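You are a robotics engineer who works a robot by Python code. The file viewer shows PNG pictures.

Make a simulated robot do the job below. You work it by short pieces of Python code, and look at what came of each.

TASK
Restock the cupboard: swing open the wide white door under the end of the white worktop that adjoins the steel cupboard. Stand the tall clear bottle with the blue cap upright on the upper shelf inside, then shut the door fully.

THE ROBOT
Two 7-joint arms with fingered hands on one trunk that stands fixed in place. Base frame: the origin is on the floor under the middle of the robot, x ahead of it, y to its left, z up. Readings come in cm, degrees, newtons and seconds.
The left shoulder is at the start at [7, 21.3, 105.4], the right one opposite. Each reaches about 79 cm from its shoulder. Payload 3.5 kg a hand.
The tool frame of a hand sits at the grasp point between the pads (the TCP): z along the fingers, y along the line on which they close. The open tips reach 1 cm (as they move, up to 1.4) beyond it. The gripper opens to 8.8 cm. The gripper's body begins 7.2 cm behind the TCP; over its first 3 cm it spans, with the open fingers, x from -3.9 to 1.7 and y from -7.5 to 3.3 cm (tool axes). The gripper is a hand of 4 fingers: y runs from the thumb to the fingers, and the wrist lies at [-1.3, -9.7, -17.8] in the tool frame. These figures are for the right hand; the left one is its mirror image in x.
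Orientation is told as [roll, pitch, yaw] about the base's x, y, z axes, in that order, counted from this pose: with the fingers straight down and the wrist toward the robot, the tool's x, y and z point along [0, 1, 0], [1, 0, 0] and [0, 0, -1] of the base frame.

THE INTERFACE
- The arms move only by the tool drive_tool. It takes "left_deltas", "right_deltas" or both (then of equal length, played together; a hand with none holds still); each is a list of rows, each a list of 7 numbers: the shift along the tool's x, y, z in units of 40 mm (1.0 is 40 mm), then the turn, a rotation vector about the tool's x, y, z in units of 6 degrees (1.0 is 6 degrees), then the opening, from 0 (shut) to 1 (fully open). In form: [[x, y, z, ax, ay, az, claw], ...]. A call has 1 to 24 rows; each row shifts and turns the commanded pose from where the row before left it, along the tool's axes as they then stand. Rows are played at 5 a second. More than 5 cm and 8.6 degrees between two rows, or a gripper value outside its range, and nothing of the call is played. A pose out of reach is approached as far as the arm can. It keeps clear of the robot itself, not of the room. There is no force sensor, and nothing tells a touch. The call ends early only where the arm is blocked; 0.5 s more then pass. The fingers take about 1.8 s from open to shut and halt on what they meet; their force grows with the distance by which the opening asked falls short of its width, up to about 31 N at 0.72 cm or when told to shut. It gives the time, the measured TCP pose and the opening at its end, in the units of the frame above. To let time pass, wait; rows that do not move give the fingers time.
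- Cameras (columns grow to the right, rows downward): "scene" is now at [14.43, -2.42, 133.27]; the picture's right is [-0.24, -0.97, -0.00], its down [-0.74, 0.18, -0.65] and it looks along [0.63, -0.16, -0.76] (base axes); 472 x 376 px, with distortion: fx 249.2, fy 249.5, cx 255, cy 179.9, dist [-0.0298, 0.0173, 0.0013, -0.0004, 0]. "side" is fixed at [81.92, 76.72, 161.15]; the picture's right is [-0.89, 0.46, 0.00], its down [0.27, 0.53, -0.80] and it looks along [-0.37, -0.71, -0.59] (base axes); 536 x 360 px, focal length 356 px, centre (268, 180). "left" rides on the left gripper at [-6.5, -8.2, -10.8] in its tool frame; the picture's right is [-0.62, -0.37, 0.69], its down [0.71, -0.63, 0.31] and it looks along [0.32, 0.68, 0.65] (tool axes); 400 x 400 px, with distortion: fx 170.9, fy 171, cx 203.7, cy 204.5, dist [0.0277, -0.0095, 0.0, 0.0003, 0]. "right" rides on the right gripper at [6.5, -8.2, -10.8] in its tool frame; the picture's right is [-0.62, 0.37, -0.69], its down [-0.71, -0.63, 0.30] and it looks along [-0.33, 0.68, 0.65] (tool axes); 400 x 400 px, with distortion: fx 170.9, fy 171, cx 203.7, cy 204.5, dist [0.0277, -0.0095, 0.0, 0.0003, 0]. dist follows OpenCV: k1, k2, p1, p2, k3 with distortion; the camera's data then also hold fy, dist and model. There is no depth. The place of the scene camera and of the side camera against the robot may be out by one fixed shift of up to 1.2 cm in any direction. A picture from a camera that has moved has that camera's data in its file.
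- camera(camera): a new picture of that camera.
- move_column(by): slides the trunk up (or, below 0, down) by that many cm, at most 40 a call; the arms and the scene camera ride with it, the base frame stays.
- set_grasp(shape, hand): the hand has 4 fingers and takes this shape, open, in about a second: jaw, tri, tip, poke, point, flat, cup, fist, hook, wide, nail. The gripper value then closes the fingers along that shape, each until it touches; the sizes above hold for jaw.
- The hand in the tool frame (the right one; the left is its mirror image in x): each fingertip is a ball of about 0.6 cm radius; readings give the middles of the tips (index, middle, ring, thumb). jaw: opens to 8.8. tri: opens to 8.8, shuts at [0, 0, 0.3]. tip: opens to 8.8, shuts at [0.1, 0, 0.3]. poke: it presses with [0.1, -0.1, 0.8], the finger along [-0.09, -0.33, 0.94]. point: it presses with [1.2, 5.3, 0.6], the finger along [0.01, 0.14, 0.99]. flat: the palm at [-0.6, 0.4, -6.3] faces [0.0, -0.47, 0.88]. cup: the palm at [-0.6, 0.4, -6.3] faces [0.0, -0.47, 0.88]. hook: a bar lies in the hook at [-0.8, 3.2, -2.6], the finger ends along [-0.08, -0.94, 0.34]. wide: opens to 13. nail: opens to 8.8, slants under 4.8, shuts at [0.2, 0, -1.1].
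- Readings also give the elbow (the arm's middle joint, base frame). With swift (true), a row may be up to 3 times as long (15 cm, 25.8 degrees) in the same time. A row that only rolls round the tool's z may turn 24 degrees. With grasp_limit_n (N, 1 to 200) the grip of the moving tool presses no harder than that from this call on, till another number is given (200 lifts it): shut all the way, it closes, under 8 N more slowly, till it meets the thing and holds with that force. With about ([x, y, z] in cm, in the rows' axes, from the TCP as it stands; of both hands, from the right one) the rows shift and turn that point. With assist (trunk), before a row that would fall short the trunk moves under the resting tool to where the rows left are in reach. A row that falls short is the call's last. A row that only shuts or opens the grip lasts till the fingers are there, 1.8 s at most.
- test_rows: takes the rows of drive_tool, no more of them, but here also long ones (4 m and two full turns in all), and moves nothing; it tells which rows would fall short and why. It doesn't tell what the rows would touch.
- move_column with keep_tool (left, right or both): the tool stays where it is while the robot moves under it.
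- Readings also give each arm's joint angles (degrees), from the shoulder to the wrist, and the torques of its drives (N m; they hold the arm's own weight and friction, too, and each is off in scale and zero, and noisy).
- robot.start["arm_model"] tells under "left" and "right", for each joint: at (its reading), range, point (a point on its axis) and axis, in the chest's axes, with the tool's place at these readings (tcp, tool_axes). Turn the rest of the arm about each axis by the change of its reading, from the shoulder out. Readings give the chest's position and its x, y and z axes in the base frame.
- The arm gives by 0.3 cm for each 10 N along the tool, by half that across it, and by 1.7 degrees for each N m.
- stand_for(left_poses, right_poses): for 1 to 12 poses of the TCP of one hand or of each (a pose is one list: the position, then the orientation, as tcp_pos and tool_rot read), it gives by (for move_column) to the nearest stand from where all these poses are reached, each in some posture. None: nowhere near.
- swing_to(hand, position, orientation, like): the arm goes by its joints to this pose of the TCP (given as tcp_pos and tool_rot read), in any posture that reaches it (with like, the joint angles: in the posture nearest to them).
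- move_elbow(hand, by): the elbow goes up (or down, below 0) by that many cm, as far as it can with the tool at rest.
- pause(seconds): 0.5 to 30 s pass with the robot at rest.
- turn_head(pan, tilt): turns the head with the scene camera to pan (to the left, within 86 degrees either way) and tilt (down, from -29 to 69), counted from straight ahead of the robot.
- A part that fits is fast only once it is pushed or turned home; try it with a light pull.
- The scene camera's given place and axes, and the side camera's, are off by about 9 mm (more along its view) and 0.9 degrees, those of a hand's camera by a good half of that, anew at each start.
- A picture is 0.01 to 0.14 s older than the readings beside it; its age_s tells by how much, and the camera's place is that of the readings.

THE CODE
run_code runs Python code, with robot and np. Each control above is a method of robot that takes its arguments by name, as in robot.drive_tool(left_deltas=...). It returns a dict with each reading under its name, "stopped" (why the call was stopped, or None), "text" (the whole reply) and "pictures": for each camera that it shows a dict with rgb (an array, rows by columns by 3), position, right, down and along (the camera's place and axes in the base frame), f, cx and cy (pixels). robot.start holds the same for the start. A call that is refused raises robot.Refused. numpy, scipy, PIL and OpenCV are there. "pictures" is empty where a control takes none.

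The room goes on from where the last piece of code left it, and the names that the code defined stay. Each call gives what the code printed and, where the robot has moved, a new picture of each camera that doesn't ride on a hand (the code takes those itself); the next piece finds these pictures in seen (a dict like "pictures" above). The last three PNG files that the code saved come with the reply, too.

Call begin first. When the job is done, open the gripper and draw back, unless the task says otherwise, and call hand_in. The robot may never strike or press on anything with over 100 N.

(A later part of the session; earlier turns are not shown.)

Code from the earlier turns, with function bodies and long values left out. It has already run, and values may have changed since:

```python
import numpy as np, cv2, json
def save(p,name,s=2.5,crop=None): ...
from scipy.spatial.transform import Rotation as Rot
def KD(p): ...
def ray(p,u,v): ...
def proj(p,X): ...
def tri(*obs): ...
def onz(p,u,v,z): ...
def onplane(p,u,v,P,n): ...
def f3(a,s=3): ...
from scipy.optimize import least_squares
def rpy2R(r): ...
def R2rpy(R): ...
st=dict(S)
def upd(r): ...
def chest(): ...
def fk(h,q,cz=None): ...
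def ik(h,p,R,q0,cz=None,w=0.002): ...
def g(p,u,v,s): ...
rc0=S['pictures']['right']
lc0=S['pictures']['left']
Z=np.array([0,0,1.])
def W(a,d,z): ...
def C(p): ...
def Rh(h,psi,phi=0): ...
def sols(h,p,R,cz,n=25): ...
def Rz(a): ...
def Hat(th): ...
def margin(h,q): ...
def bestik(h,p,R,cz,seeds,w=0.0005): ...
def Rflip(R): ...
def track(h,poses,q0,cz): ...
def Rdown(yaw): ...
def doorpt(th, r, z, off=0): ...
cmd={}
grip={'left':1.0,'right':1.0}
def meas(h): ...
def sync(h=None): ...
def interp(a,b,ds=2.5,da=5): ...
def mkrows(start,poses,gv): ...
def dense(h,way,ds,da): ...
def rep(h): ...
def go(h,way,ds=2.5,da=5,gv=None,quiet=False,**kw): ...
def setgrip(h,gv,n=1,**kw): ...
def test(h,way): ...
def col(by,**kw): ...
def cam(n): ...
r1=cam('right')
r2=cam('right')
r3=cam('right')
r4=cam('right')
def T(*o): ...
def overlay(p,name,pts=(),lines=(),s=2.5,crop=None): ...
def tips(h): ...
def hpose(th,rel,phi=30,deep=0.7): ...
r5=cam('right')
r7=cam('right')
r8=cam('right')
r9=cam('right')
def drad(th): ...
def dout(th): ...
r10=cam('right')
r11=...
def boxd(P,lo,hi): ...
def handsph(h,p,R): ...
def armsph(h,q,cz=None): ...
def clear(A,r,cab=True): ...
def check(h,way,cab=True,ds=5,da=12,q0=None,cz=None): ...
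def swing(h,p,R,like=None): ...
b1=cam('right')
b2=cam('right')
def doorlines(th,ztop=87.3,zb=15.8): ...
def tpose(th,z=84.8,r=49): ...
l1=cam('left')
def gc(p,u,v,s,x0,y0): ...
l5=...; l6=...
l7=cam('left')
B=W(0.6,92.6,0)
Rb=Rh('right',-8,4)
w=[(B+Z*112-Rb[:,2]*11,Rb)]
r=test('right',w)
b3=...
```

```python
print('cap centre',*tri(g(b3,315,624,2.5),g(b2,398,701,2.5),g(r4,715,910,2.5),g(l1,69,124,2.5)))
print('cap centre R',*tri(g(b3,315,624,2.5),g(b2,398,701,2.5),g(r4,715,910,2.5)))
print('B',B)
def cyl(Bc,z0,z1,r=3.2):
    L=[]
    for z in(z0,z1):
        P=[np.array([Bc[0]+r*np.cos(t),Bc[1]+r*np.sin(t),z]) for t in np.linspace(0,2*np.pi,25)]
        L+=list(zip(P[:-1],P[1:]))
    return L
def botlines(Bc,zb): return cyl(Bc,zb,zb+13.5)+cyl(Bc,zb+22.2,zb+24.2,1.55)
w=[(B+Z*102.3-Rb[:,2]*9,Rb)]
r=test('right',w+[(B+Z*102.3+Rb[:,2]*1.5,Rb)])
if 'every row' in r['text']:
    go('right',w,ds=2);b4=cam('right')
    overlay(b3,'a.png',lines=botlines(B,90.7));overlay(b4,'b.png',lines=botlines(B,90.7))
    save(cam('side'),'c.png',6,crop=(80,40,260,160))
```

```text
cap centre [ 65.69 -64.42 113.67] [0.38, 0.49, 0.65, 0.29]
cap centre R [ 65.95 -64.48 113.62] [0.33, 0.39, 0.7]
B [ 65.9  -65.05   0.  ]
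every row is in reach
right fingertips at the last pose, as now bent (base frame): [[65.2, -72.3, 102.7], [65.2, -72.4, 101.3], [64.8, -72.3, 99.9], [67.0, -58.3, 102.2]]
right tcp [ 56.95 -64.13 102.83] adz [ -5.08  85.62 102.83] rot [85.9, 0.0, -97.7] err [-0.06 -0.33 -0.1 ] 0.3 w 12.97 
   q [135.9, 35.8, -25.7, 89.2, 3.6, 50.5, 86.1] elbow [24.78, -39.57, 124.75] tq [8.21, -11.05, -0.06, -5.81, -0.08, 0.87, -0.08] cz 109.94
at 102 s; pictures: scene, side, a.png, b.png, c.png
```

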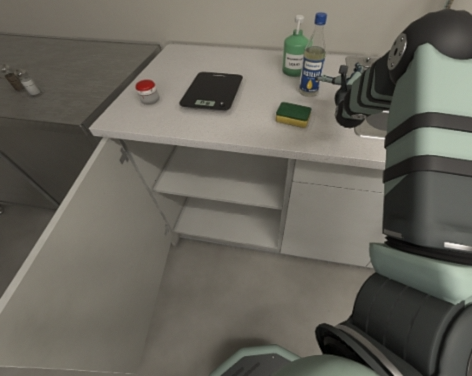

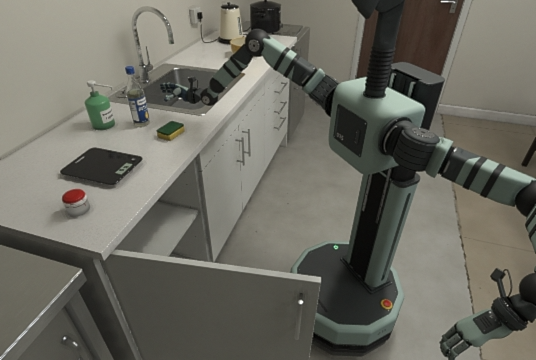

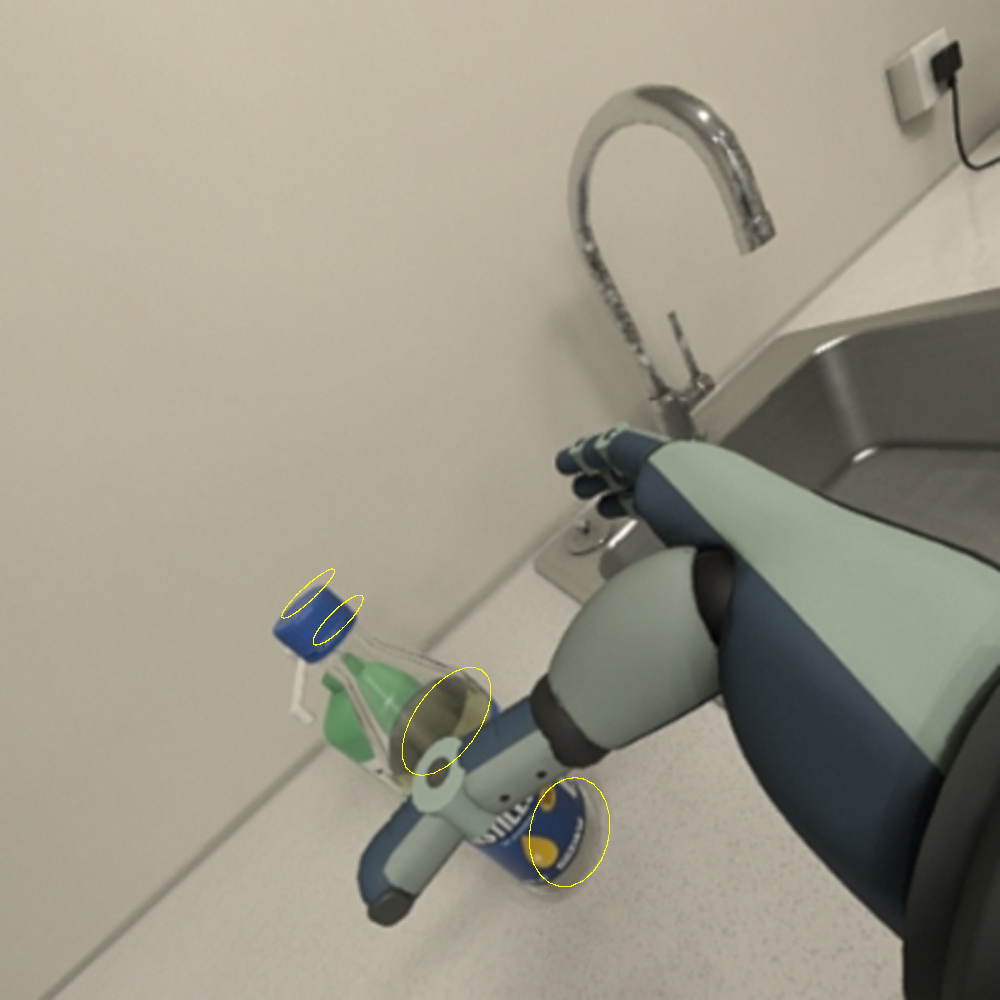

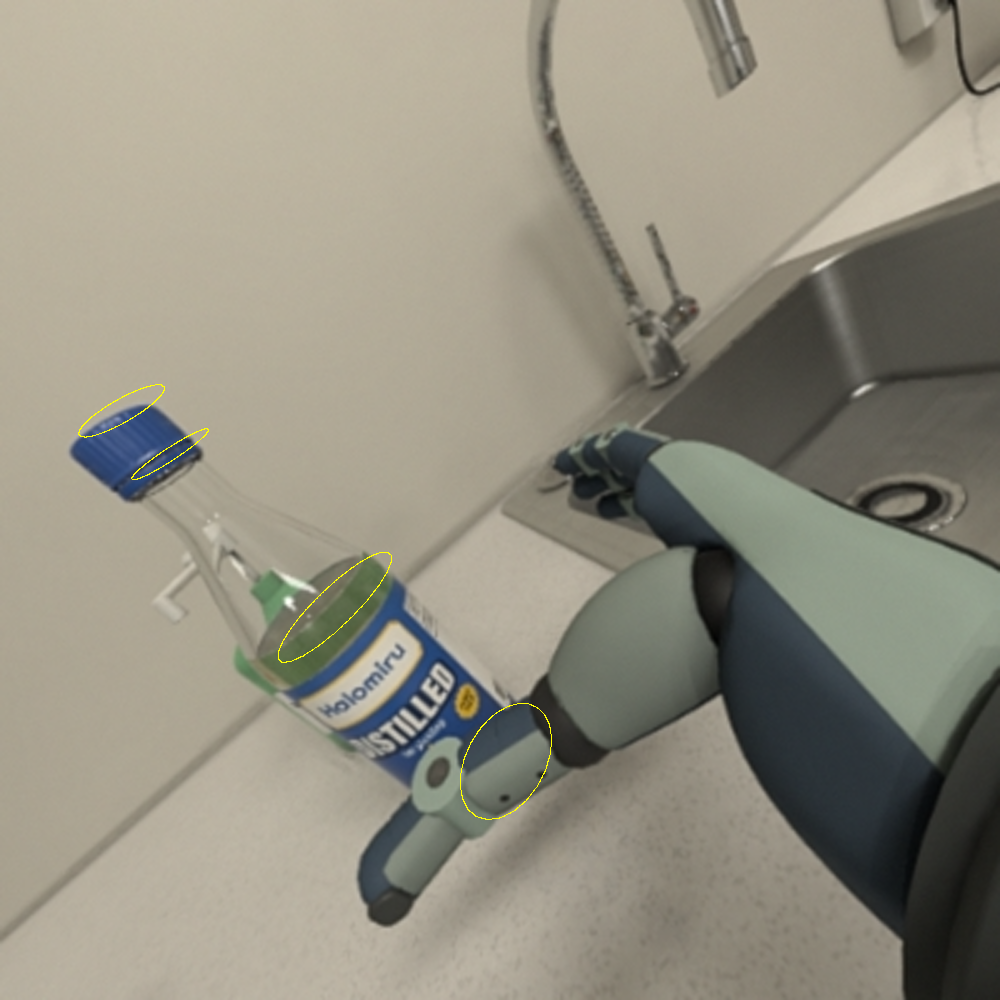

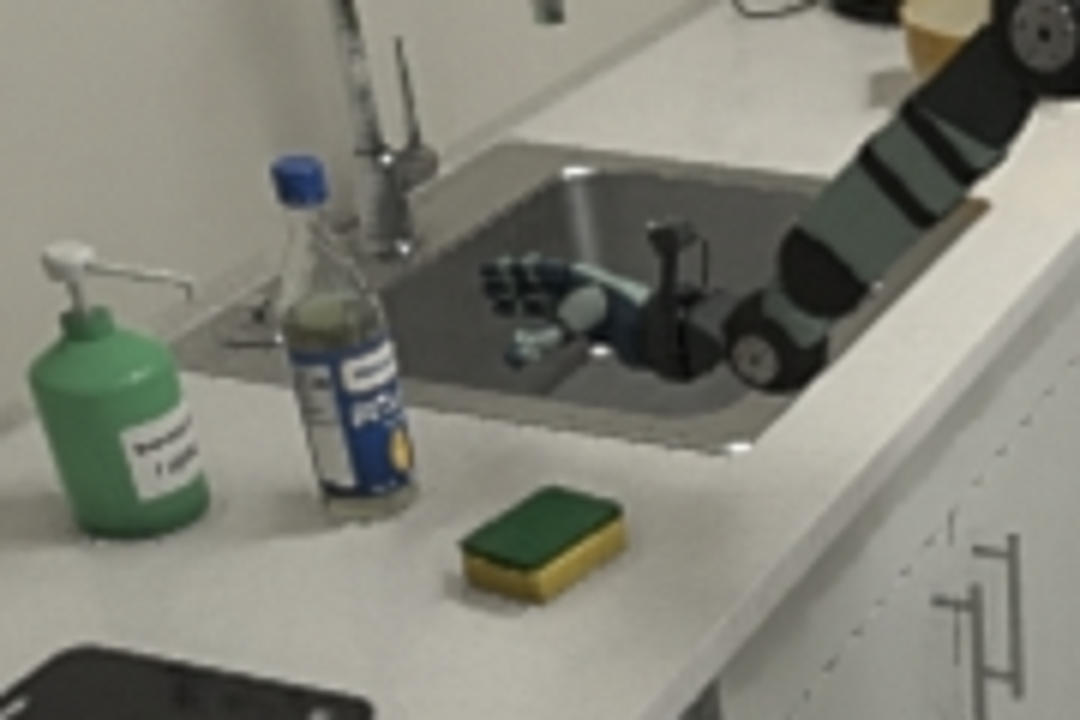

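```python
def adj(p,x):
    q=dict(p);A=np.stack([p['right'],p['down'],p['along']],1)
    q['position']=p['position']+A@x[:3];A2=A@Rot.from_rotvec(np.radians(x[3:6])).as_matrix()
    q['right'],q['down'],q['along']=A2.T;return q
tracks={
'bar':[(r2,210,560),(r3,24,761),(r4,311,452),(r5,322,560),(r7,291,479)],
'T':[(r1,547,861),(r2,265,730),(r4,358,597),(r5,376,753),(r7,374,735),(r8,302*1.25,601*1.25),(r9,297*1.25,622*1.25),(r10,287*1.25,646*1.25),(r11,280*1.25,661*1.25),(l5,511,313),(l6,358,175),(l1,586,403)],
'wt':[(r1,752,250),(r2,747,292),(r3,773,313),(r4,757,263),(r5,795,300),(rc0,276,98),(lc0,586,445)],
'cap':[(b3,315,624),(b2,398,701),(r4,715,910),(b4,135,450),(l1,69,124),(r9,570*1.25,779*1.25),(r10,531*1.25,762*1.25)],
'spout':[(b1,762,291),(b2,667,390),(b3,759,242),(b4,738,84)],
'plug':[(b1,906,119),(b2,799,204),(b3,946,62)],
'hb':[(r1,420,494),(r2,221,81),(r3,174,70),(r4,258,66),(r5,258,85)],
'dbr':[(r1,250,776),(rc0,185,668),(l5,720,500),(l6,706,483)],
}
Ls=[l1,l5,l6,lc0]
isL=lambda p:any(p is q for q in Ls)
X0=[tri(*[g(p,u,v,2.5) for p,u,v in t])[0] for t in tracks.values()]
tipW=tips('right')
tipobs=[(b4,tipW[0],567,462),(b4,tipW[1],585,486),(b4,tipW[2],610,506)]
def res(x):
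    out=[x[:3]/0.3,x[3:6]/0.35,x[6:9]/0.3,x[9:12]/0.35]
    for i,t in enumerate(tracks.values()):
        X=x[12+3*i:15+3*i]
        for p,u,v in t: out.append((proj(adj(p,x[6:12] if isL(p) else x[:6]),X)[0]-[f3(u,2.5),f3(v,2.5)])/1.0)
    for p,X,u,v in tipobs: out.append((proj(adj(p,x[:6]),X)[0]-[f3(u,2.5),f3(v,2.5)])/1.5)
    return np.concatenate(out)
sol=least_squares(res,np.r_[np.zeros(12),np.concatenate(X0)],loss='soft_l1')
xR,xL=sol.x[:6],sol.x[6:12];print(xR,xL,'rms',np.sqrt(np.mean(sol.fun**2)))
for i,k in enumerate(tracks): print(k,sol.x[12+3*i:15+3*i],C(sol.x[12+3*i:15+3*i]))
capX=sol.x[21:24]
overlay(adj(b4,xR),'a.png',tips('right'),botlines(capX,capX[2]-23.2))
```

```text
[ 0.11 -0.34  0.46 -0.04  0.14 -0.16] [ 0.09  0.2   0.   -0.27  0.11 -0.05] rms 0.6793244134384189
bar [ 49.95 -39.56  67.01] [ 7.34 63.29 67.01]
T [ 49.38 -45.68  73.33] [ 2.61 67.22 73.33]
wt [90.55  1.52 90.65] [65.1  62.95 90.65]
cap [ 66.13 -64.85 113.54] [  0.9   92.62 113.54]
spout [ 41.68 -99.06 111.56] [-40.57  99.51 111.56]
plug [   6.27 -163.99  108.18] [-111.53  120.4   108.18]
hb [93.37 -2.92 13.31] [63.96 68.09 13.31]
dbr [ 49.69 -45.92  14.45] [ 2.67 67.61 14.45]
at 102 s; pictures: a.png
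```

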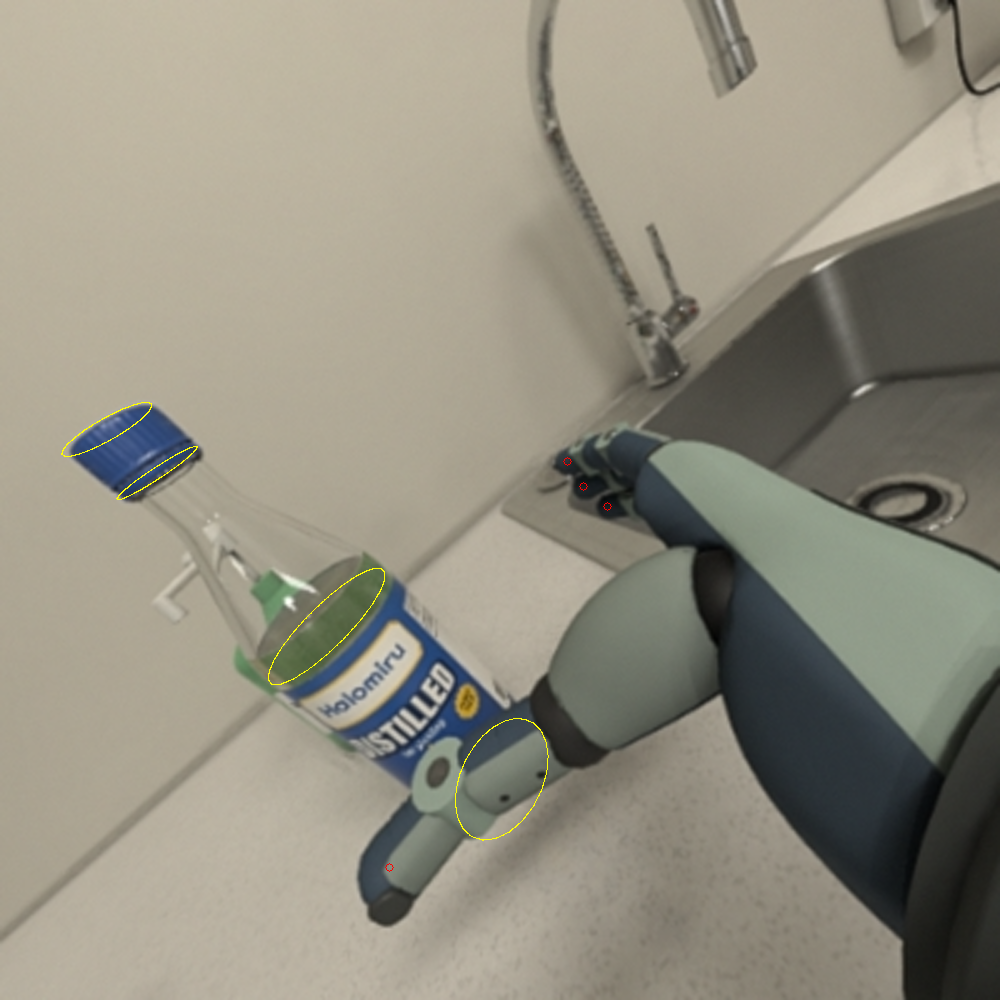

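```python
B=np.array([66.1,-64.85,0])
camr=lambda: adj(cam('right'),xR)
G=B+Z*102.1+Rb[:,2]*1.3+np.array([0,0.3,0])
go('right',[(G-Rb[:,2]*6,Rb),(G,Rb)],ds=1.2)
setgrip('right',0.66)
p,R=meas('right');print('bottle in tool',R.T@(B+Z*p[2]-p))
b5=camr();overlay(b5,'a.png',tips('right'),botlines(B,90.5))
save(cam('side'),'b.png',6,crop=(80,40,260,160));save(cam('scene'),'c.png',6,crop=(250,0,430,140))
```

```text
right tcp [ 67.38 -64.9  101.88] adz [  1.75  93.54 101.88] rot [85.9, -0.1, -97.7] err [-0.   -0.17 -0.13] 0.3 w 12.97 
   q [114.1, 35.8, -6.3, 55.9, 11.7, 33.9, 86.7] elbow [29.98, -38.8, 117.31] tq [9.83, -6.18, 0.39, -7.69, 0.16, 0.82, -0.04] cz 109.94
width 8.4 tips [[0.51, 4.82, 0.3], [-0.8, 4.92, 0.33], [-2.32, 4.92, -0.03], [-0.01, -4.95, 0.13]]
bottle in tool [-0.09  0.08 -1.24]
at 107 s; pictures: scene, side, a.png, b.png, c.png
```

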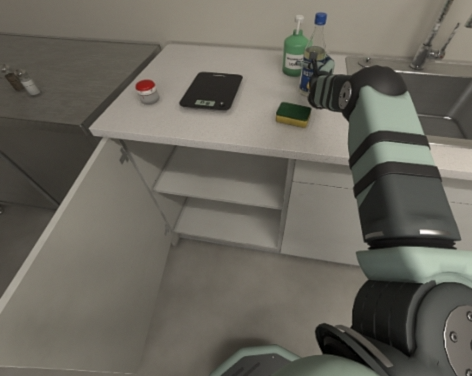

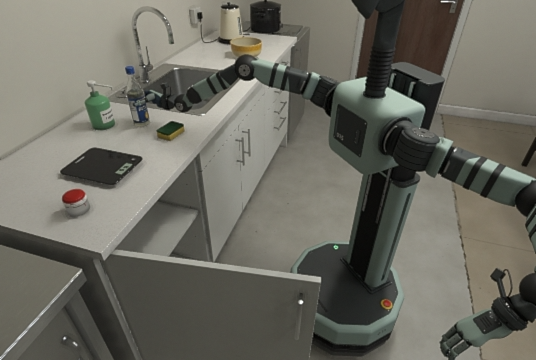

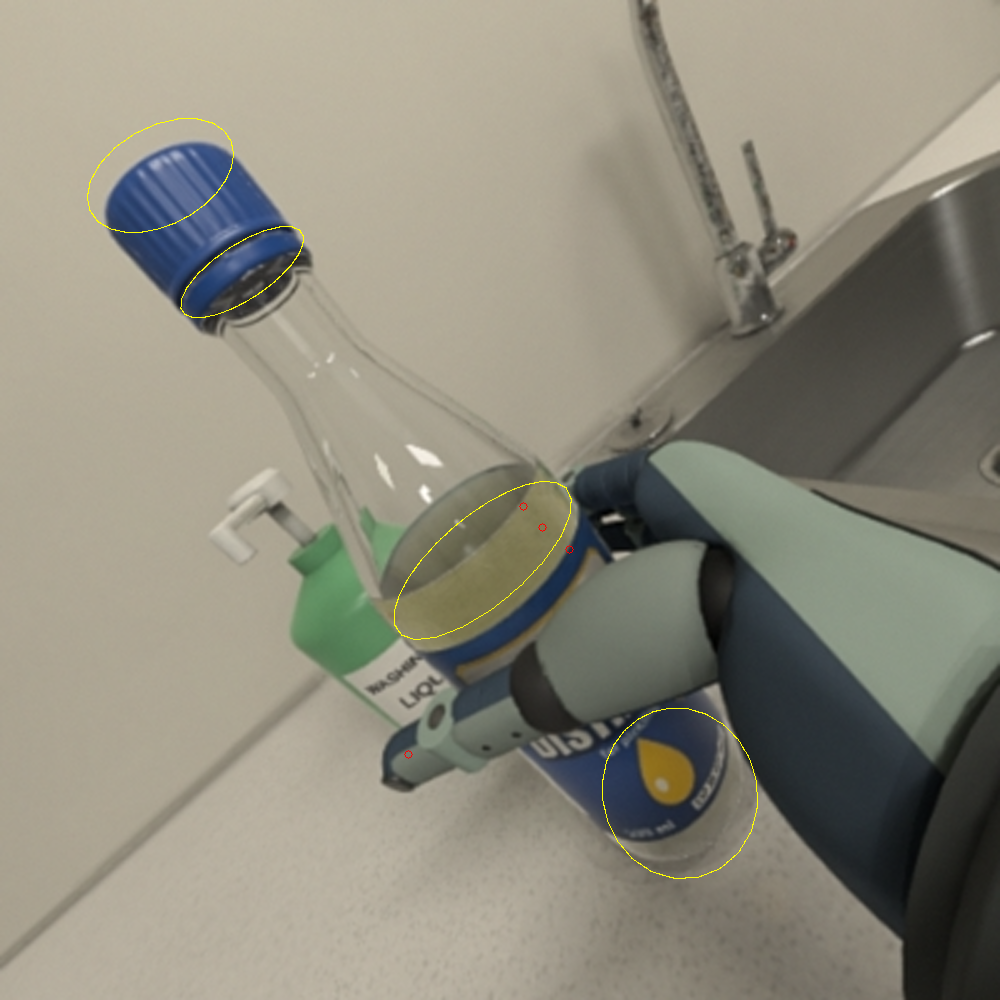

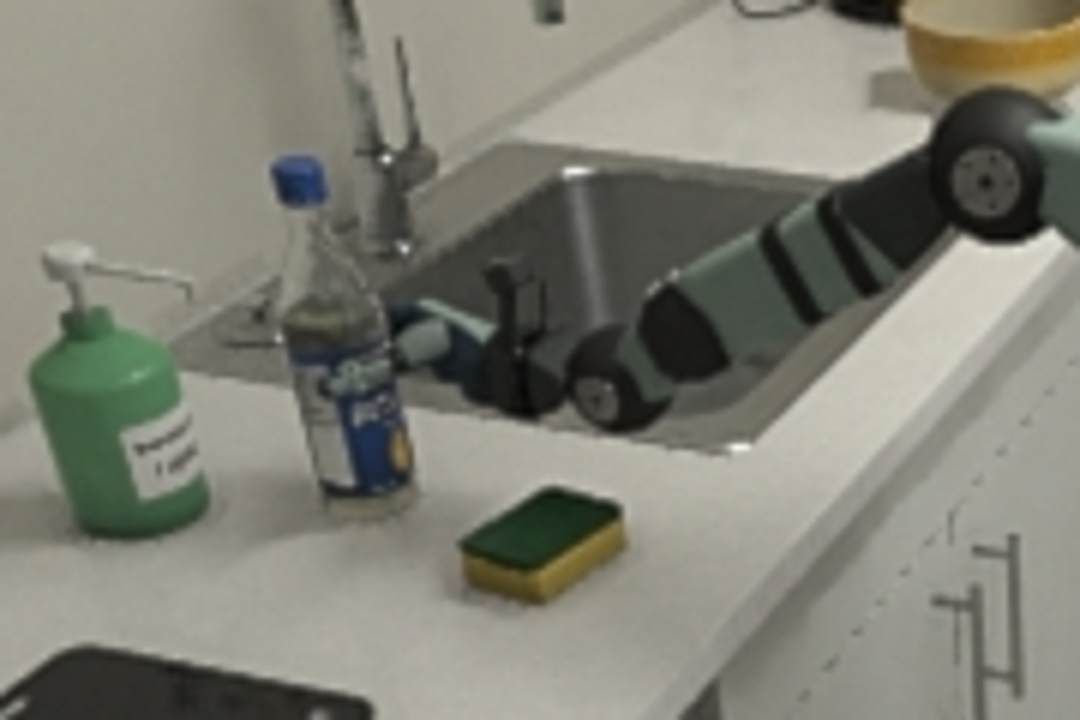

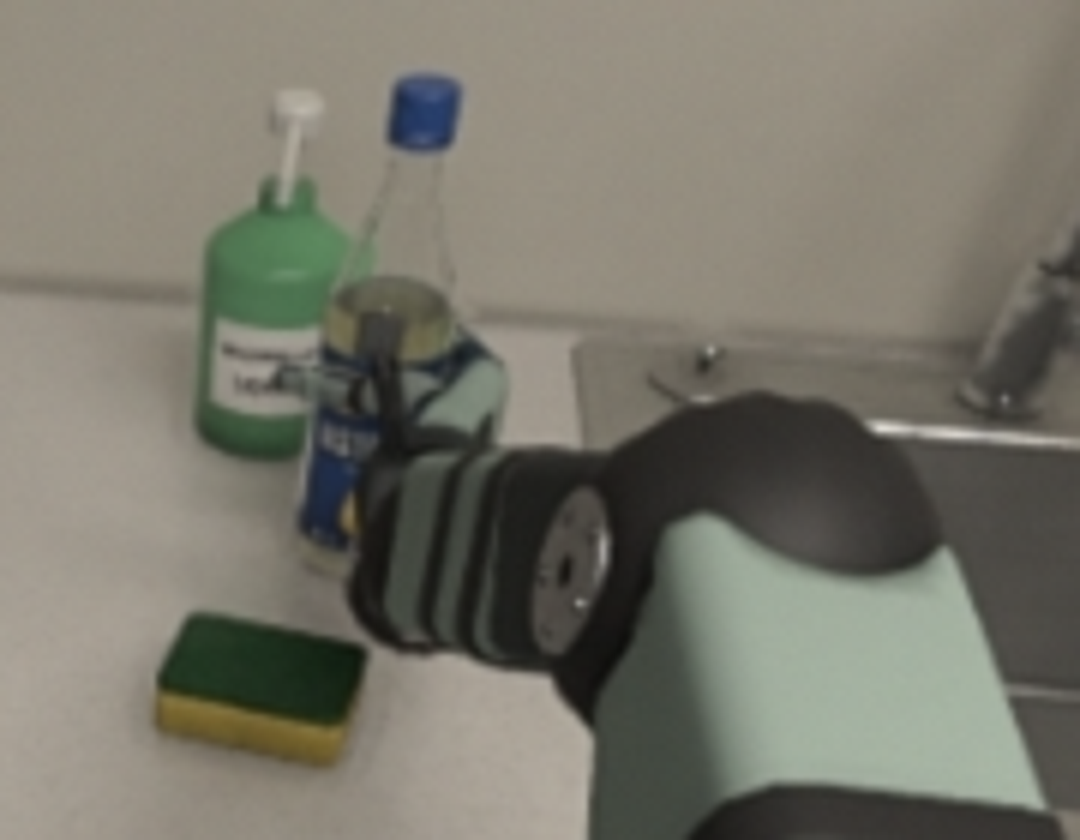

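```python
G=G+Rb[:,2]*0.4
go('right',[(G,Rb)],quiet=True)
setgrip('right',0.56);setgrip('right',0.5)
b6=camr()
setgrip('right',0.0);setgrip('right',0.0,n=3);rep('right')
b7=camr();overlay(b6,'a.png',tips('right'),botlines(B,90.4),s=2);overlay(b7,'b.png',tips('right'),botlines(B,90.4),s=2)
pG,RG=meas('right');tq0=np.array(st['right_joint torques'])
```

```text
width 7.44 tips [[0.55, 4.3, 0.36], [-0.84, 3.64, 0.26], [-2.32, 3.8, -0.02], [-0.01, -3.76, 0.37]]
width 6.63 tips [[0.48, 3.67, 0.37], [-0.84, 3.64, 0.26], [-2.3, 3.76, 0.02], [-0.11, -3.46, 0.32]]
width 4.84 tips [[0.43, 3.28, 0.31], [-0.98, 3.19, 0.33], [-2.22, 3.53, 0.07], [-0.02, -2.93, 0.18]]
width 4.74 tips [[0.56, 3.31, 0.34], [-0.92, 3.29, 0.34], [-2.3, 3.53, 0.0], [-0.02, -2.93, 0.18]]
right tcp [ 67.75 -65.03 101.87] adz [  1.92  93.89 101.87] rot [85.9, -0.1, -97.7] err [-0.03 -0.24 -0.11] 0.3 w 4.74 
   q [113.2, 35.7, -5.8, 54.3, 11.8, 33.0, 86.7] elbow [30.05, -38.57, 116.66] tq [10.85, -5.1, 0.0, -8.05, 0.14, 1.18, -0.01] cz 109.85
at 112 s; pictures: scene, side, a.png, b.png
```

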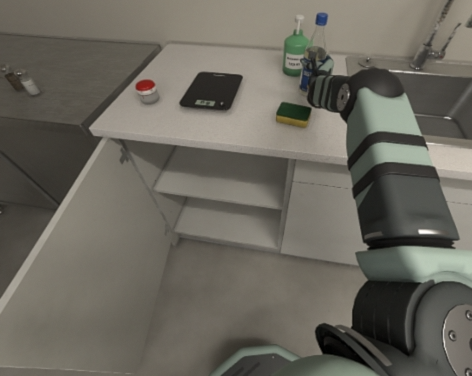

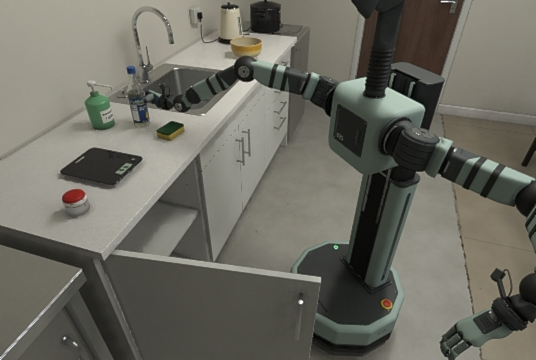

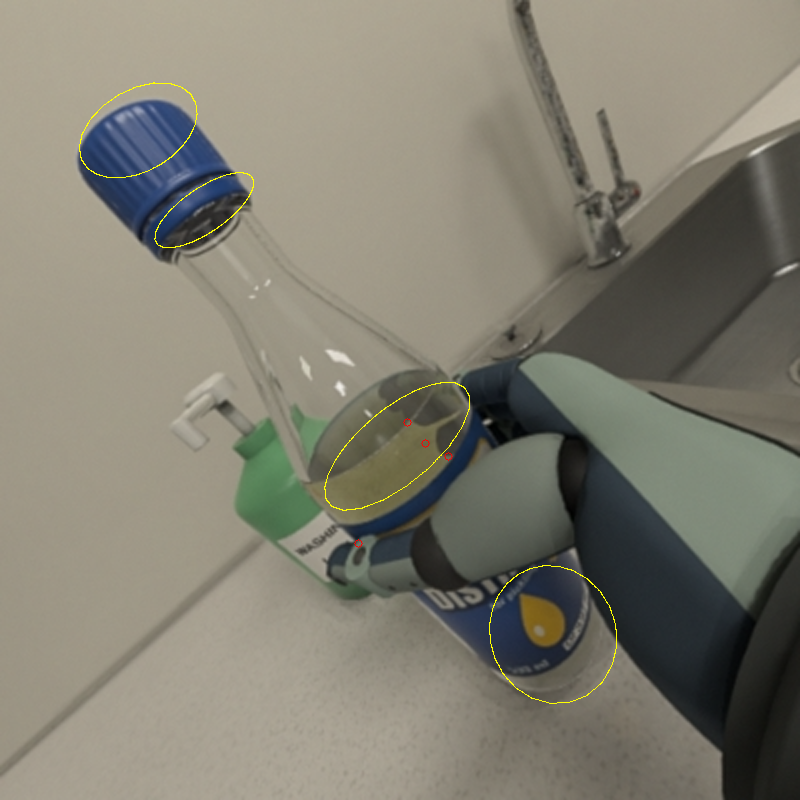

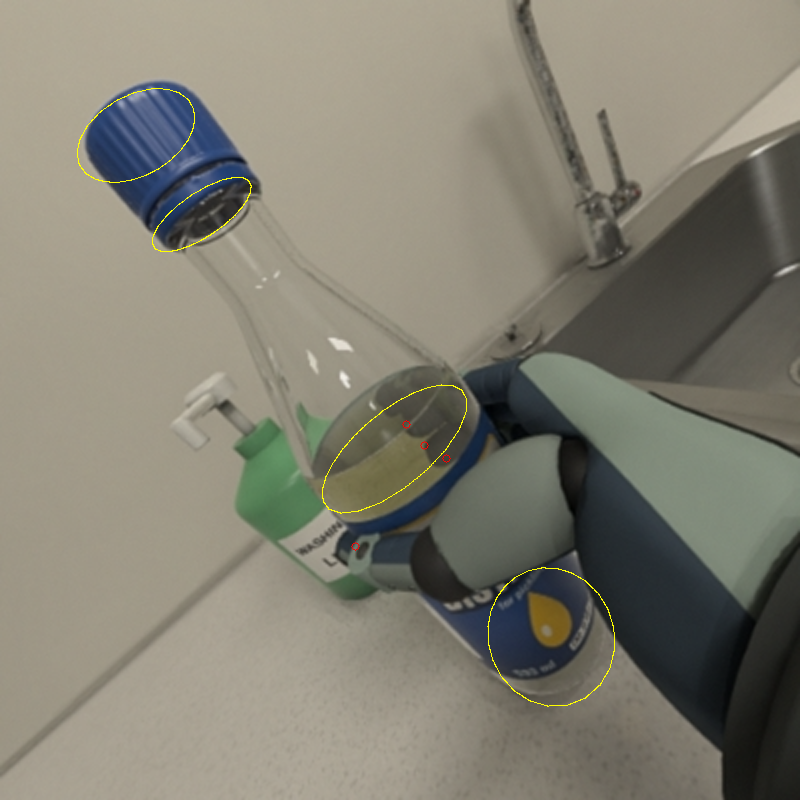

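```python
go('right',[(G+Z*2,Rb)],ds=0.5);b8=camr()
go('right',[(G+Z*7.5,Rb)],ds=1);b9=camr();print(st['right_fingertips'])
p,R=meas('right')
overlay(b9,'a.png',tips('right'),botlines(B,90.4+p[2]-pG[2]),s=2)
save(cam('side'),'b.png',6,crop=(80,30,260,160));save(cam('scene'),'c.png',6,crop=(250,0,430,140))
```

```text
right tcp [ 67.6  -65.   103.85] adz [  1.84  93.76 103.85] rot [86.0, 0.0, -97.7] err [-0.18 -0.21 -0.13] 0.3 w 4.73 
   q [117.0, 34.6, -8.5, 56.4, 12.1, 31.9, 87.5] elbow [29.77, -38.35, 118.08] tq [13.3, -9.01, 0.17, -12.13, 0.02, 2.79, 0.07] cz 109.87
right tcp [ 67.77 -64.95 109.45] adz [  1.99  93.85 109.45] rot [86.0, 0.0, -97.7] err [-0.01 -0.16 -0.03] 0.3 w 4.73 
   q [124.6, 33.8, -10.3, 57.6, 12.6, 27.2, 84.5] elbow [28.58, -37.98, 121.12] tq [13.15, -9.83, 0.27, -13.08, -0.3, 2.68, 0.04] cz 109.87
[[0.42, 3.14, 0.37], [-1.02, 3.15, 0.2], [-2.3, 3.53, 0.0], [0.1, -2.86, 0.18]]
at 115 s; pictures: scene, side, a.png, b.png, c.png
```

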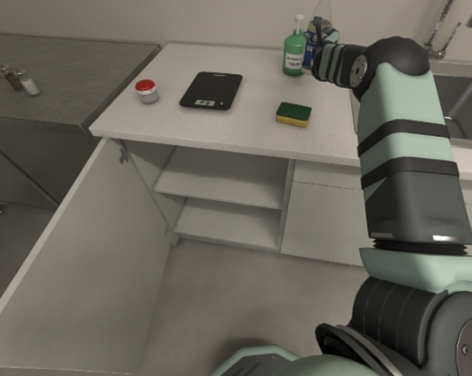

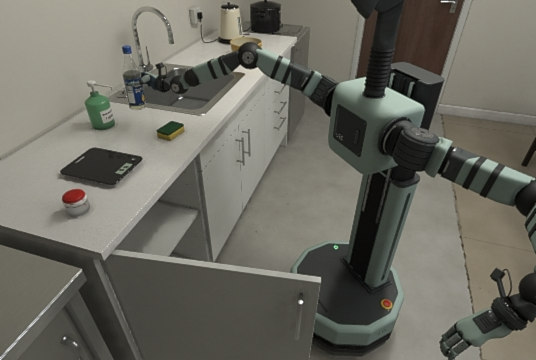

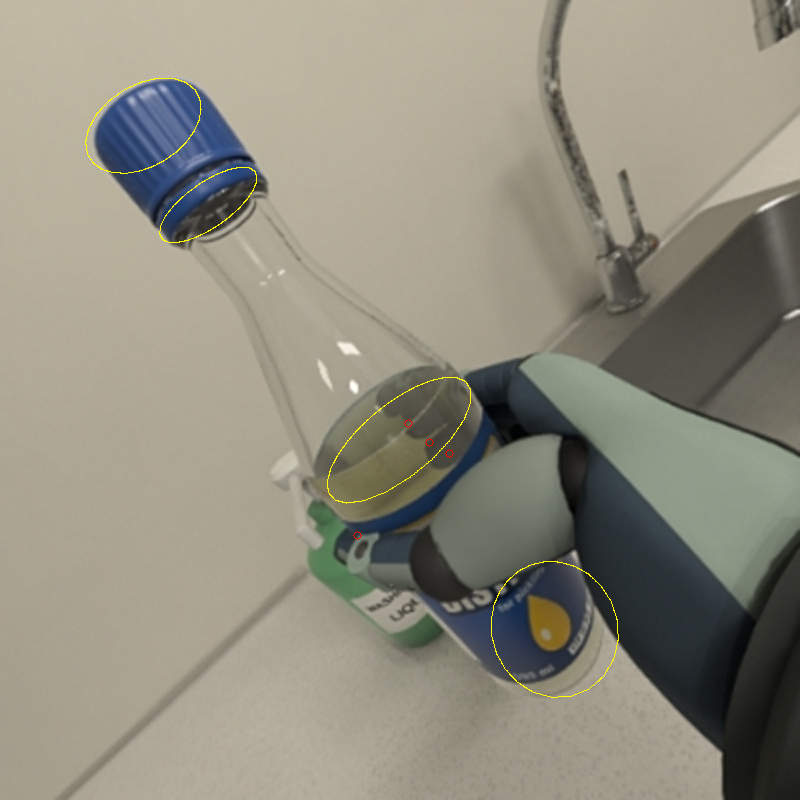

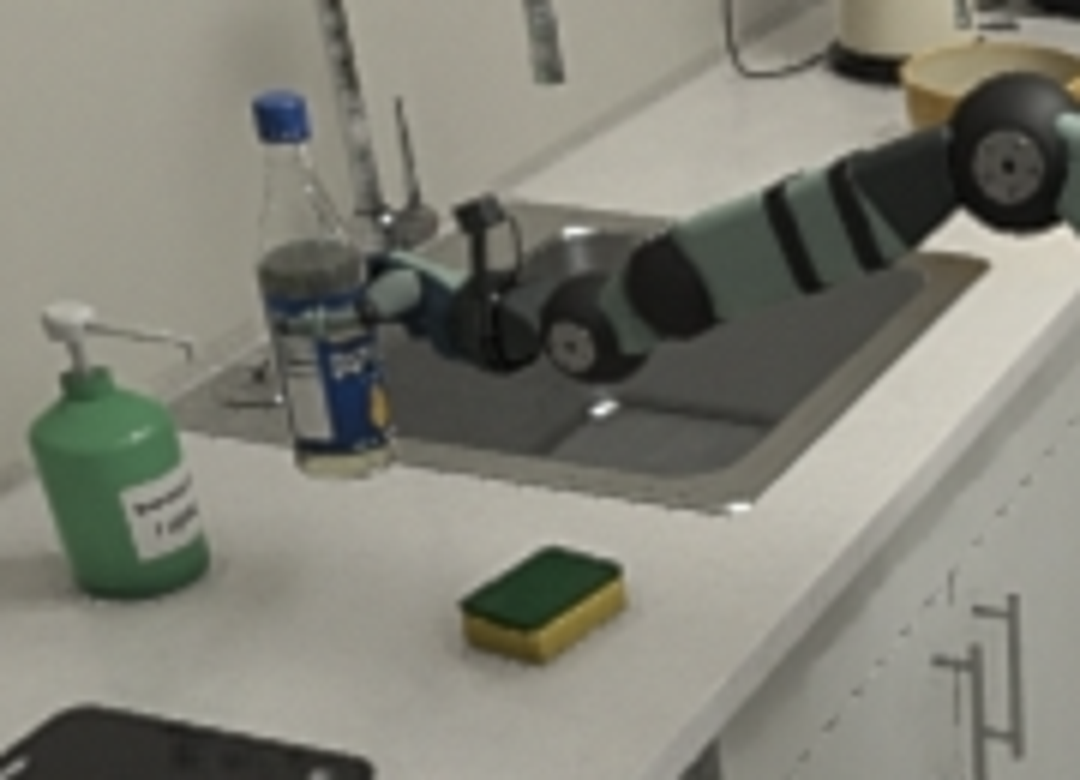

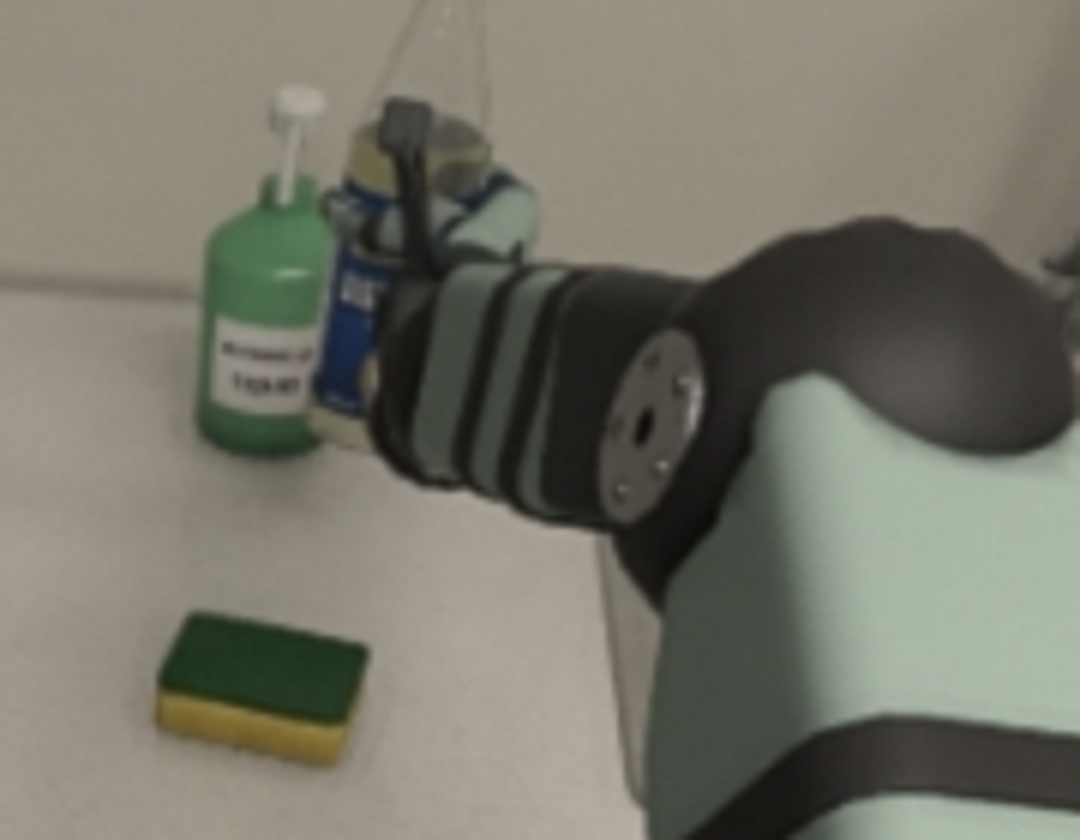

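```python
Rc=lambda psi: Rh('right',psi,4)
def bp(a,d,z,psi):
    R=Rc(psi);hz=R[:,2]*[1,1,0];return W(a,d,z)+hz*1.8,R
w=[bp(8,80,109.5,0),bp(20,66,109.5,15),bp(33,54,109.5,28)]
r=test('right',w);check('right',w,ds=8)
qq=track('right',dense('right',w,8,12),st['right_joint angles'],None)[-1][0]
for cz in(100,90,80,67): print(cz,clear(*armsph('right',qq,cz),False))
keep=cmd['right'];cmd['right']=bp(33,54,66.5,28)
check('right',[bp(28,70,66.5,20),bp(25,83,66.5,12),bp(25,83,63.7,12)],cab=False,q0=qq,cz=67,ds=8)
cmd['right']=keep
```

```text
every row is in reach
right fingertips at the last pose, as now bent (base frame): [[64.9, -16.9, 109.8], [64.8, -17.0, 108.4], [64.6, -17.4, 107.1], [61.9, -11.6, 109.5]]
[135.  29. -13.  79.  15.  38.  87.] 0.0 {'top': (13.7, 10), 'cab': (16.4, 10), 'door': (56.5, 2), 'bar': (64.6, 11), 'base': (79.4, 11)}
[141.  21. -14.  95.  19.  45.  95.] 0.0 {'top': (13.8, 10), 'cab': (16.8, 8), 'door': (52.0, 2), 'bar': (64.6, 11), 'base': (79.4, 11)}
[143.  15. -12. 103.  21.  48. 100.] 0.0 {'top': (14.1, 8), 'cab': (16.9, 8), 'door': (47.9, 2), 'bar': (64.6, 11), 'base': (79.4, 11)}
[145.  12.  -6. 110.  26.  52. 103.] 0.0 {'top': (14.3, 8), 'cab': (17.7, 3), 'door': (44.1, 2), 'bar': (61.0, 10), 'base': (79.4, 11)}
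[146.  14.   5. 115.  34.  55. 102.] 0.0 {'top': (15.0, 3), 'cab': (17.7, 3), 'door': (40.4, 2), 'bar': (56.8, 10), 'base': (79.4, 11)}
[143.  19.  21. 115.  46.  57. 100.] 0.0 {'top': (15.0, 3), 'cab': (17.8, 3), 'door': (36.6, 2), 'bar': (52.8, 10), 'base': (79.4, 11)}
[139.  17.  30. 114.  54.  57. 103.] 0.0 {'top': (15.1, 3), 'cab': (18.5, 3), 'door': (33.0, 2), 'bar': (48.8, 10), 'base': (79.4, 11)}
[137.  10.  36. 112.  58.  56. 107.] 0.0 {'top': (15.8, 3), 'cab': (19.7, 1), 'door': (29.7, 2), 'bar': (44.8, 10), 'base': (79.4, 11)}
100 {'top': (6.6, 1), 'rside': (25.9, 5), 'lside': (28.1, 1), 'door': (23.6, 2), 'bar': (40.8, 10), 'base': (69.5, 11)}
90 {'top': (2.8, 1), 'rside': (23.7, 5), 'lside': (26.4, 0), 'door': (20.6, 2), 'bar': (38.7, 21), 'base': (59.5, 11)}
80 {'top': (7.3, 4), 'rside': (23.7, 5), 'lside': (26.3, 0), 'door': (20.5, 2), 'bar': (38.4, 21), 'base': (49.5, 11)}
67 {'top': (19.3, 4), 'rside': (23.6, 15), 'lside': (26.3, 0), 'door': (20.5, 2), 'bar': (38.4, 21), 'base': (36.5, 11)}
[136.  18.  31. 108.  43.  56.  91.] 0.0 {'top': (17.0, 15), 'rside': (20.0, 18), 'lside': (26.4, 2), 'door': (22.6, 2), 'bar': (42.2, 21), 'base': (36.5, 11)}
[136.  22.  25. 102.  30.  54.  79.] 0.0 {'top': (14.4, 9), 'rside': (16.4, 19), 'lside': (26.0, 2), 'door': (24.7, 2), 'bar': (46.1, 21), 'base': (36.5, 11)}
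[134.  25.  21.  94.  21.  49.  72.] 0.0 {'top': (12.2, 9), 'rside': (12.6, 20), 'lside': (26.8, 2), 'door': (26.9, 2), 'bar': (50.2, 10), 'base': (36.5, 11)}
[128.  26.  19.  80.  17.  42.  68.] 0.0 {'top': (11.7, 9), 'rside': (8.6, 20), 'lside': (28.0, 2), 'door': (29.0, 2), 'bar': (54.9, 10), 'base': (36.5, 11)}
[120.  26.  19.  61.  14.  33.  66.] 0.0 {'top': (11.7, 9), 'rside': (5.6, 20), 'lside': (29.3, 2), 'door': (32.0, 2), 'bar': (58.2, 13), 'base': (36.5, 11)}
[117.  26.  19.  61.  13.  35.  67.] 0.0 {'top': (13.4, 18), 'rside': (5.6, 19), 'lside': (29.3, 2), 'door': (32.0, 2), 'bar': (58.1, 13), 'base': (36.5, 11)}
at 115 s; pictures: scene, side
```

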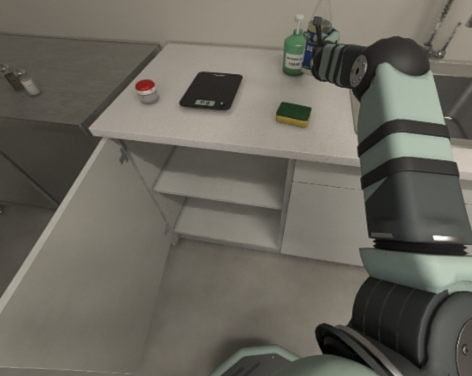

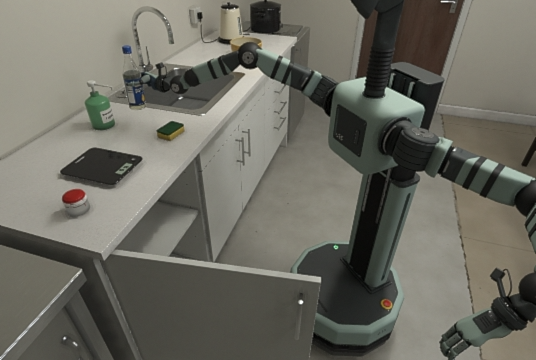

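```python
w=[bp(8,80,109.5,0),bp(20,66,109.5,15),bp(34,52.5,109.5,29)]
r=test('right',w)
if 'every row' in r['text']:
    go('right',w,ds=1.8,da=3);print(st['right_fingertips'])
    b10=camr();save(b10,'a.png',2)
    for cz in(100,95,90,85,80,67): print(cz,clear(*armsph('right',st['right_joint angles'],cz),False))
```

```text
every row is in reach
right fingertips at the last pose, as now bent (base frame): [[64.6, -15.1, 109.8], [64.5, -15.1, 108.4], [64.3, -15.6, 107.1], [61.5, -9.8, 109.5]]
right tcp [ 62.73 -12.39 109.52] adz [ 35.6   53.12 109.52] rot [86.1, 0.0, -61.2] err [-0.01 -0.18  0.02] 0.2 w 4.63 
   q [139.2, 3.3, 32.7, 112.9, 58.6, 52.9, 115.2] elbow [28.09, -21.37, 130.47] tq [11.94, 3.54, 2.27, -7.78, 1.15, 2.56, 0.04] cz 109.93
[[0.42, 3.14, 0.37], [-1.19, 3.0, 0.33], [-2.44, 3.47, 0.06], [0.0, -2.93, 0.28]]
100 {'top': (7.6, 1), 'rside': (27.3, 5), 'lside': (27.8, 1), 'door': (22.9, 2), 'bar': (39.5, 10), 'base': (69.6, 11)}
95 {'top': (4.7, 1), 'rside': (25.8, 5), 'lside': (26.6, 1), 'door': (20.8, 2), 'bar': (38.1, 10), 'base': (64.6, 11)}
90 {'top': (4.4, 1), 'rside': (25.2, 5), 'lside': (26.2, 0), 'door': (19.7, 2), 'bar': (37.3, 21), 'base': (59.6, 11)}
85 {'top': (5.0, 0), 'rside': (25.1, 5), 'lside': (26.1, 0), 'door': (19.5, 2), 'bar': (37.0, 21), 'base': (54.6, 11)}
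80 {'top': (8.3, 0), 'rside': (25.1, 5), 'lside': (26.1, 0), 'door': (19.5, 2), 'bar': (36.9, 9), 'base': (49.6, 11)}
67 {'top': (19.7, 4), 'rside': (25.1, 5), 'lside': (26.1, 0), 'door': (19.5, 2), 'bar': (36.8, 9), 'base': (36.6, 11)}
at 123 s; pictures: scene, side, a.png
```

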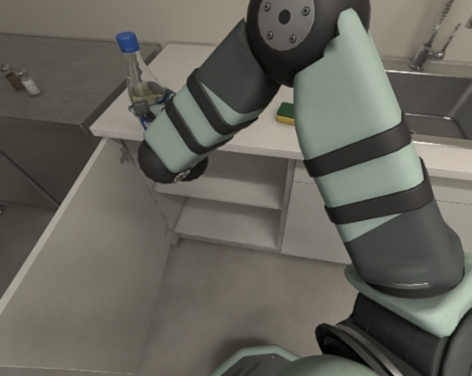

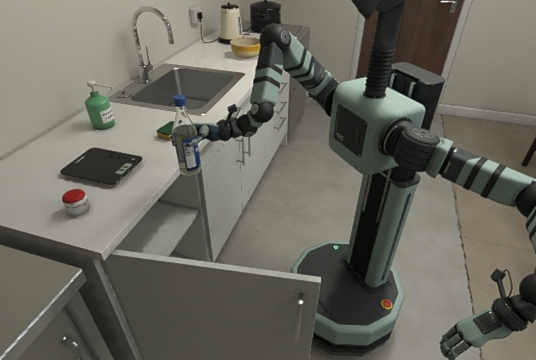

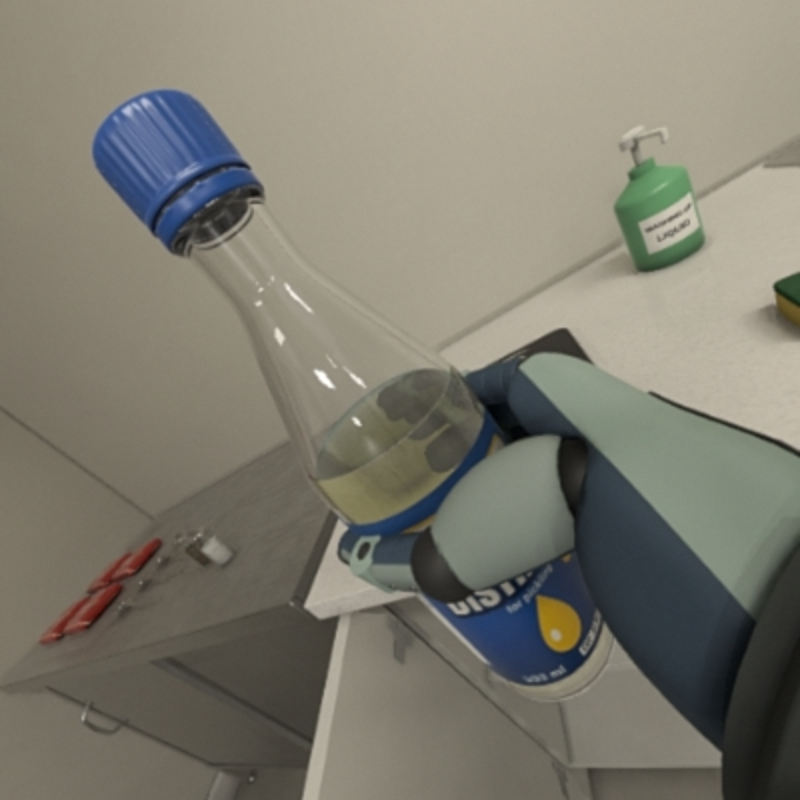

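```python
col(-21);rep('right');b11=camr()
col(-21);rep('right');b12=camr();print(st['right_fingertips'])
save(b12,'a.png',2.5)
w=[bp(31,68,67.3,22),bp(28,82,67.3,14),bp(28,82,63.3,14)]
r=test('right',w);check('right',w,cab=False,ds=8)
```

```text
cz 109.93 -> 89.19
right tcp [ 62.52 -12.4   88.42] adz [35.44 52.98 88.42] rot [86.1, -0.1, -61.2] err [0. 0. 0.] 0.0 w 4.62 
   q [139.1, 2.6, 32.0, 112.9, 58.5, 53.0, 116.1] elbow [28.45, -21.13, 109.77] tq [11.27, 2.41, 2.22, -8.5, 1.36, 2.44, 0.11] cz 89.19
cz 89.19 -> 68.03
right tcp [ 62.64 -12.54  67.38] adz [35.43 53.16 67.38] rot [86.1, 0.0, -61.2] err [0. 0. 0.] 0.0 w 4.64 
   q [139.2, 2.6, 32.1, 112.7, 58.2, 52.8, 115.7] elbow [27.99, -21.01, 88.54] tq [11.32, 2.38, 2.21, -8.51, 1.38, 2.5, 0.11] cz 68.03
[[0.38, 3.12, 0.29], [-1.03, 3.0, 0.28], [-2.45, 3.45, -0.04], [0.11, -2.9, 0.18]]
every row is in reach
right fingertips at the last pose, as now bent (base frame): [[80.7, -40.6, 63.7], [80.5, -40.5, 62.3], [80.2, -41.0, 60.9], [79.1, -34.8, 63.4]]
[137.  13.  25. 104.  38.  53.  93.] 0.0 {'top': (16.4, 9), 'rside': (20.6, 19), 'lside': (25.1, 2), 'door': (21.7, 2), 'bar': (42.1, 21), 'base': (37.6, 11)}
[133.  17.  19.  92.  24.  48.  81.] 0.0 {'top': (12.1, 9), 'rside': (15.5, 20), 'lside': (24.1, 2), 'door': (23.8, 2), 'bar': (47.4, 10), 'base': (37.6, 11)}
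[127.  20.  16.  78.  18.  41.  75.] 0.0 {'top': (10.9, 9), 'rside': (11.3, 20), 'lside': (25.1, 2), 'door': (25.9, 2), 'bar': (52.4, 10), 'base': (37.6, 11)}
[118.  21.  16.  58.  15.  30.  72.] 0.0 {'top': (10.9, 9), 'rside': (7.8, 19), 'lside': (26.4, 2), 'door': (28.9, 2), 'bar': (55.8, 18), 'base': (37.6, 11)}
[113.  21.  17.  57.  13.  34.  72.] 0.0 {'top': (14.0, 18), 'rside': (7.7, 19), 'lside': (26.4, 2), 'door': (28.9, 2), 'bar': (55.9, 18), 'base': (37.6, 11)}
at 129 s; pictures: scene, side, a.png
```

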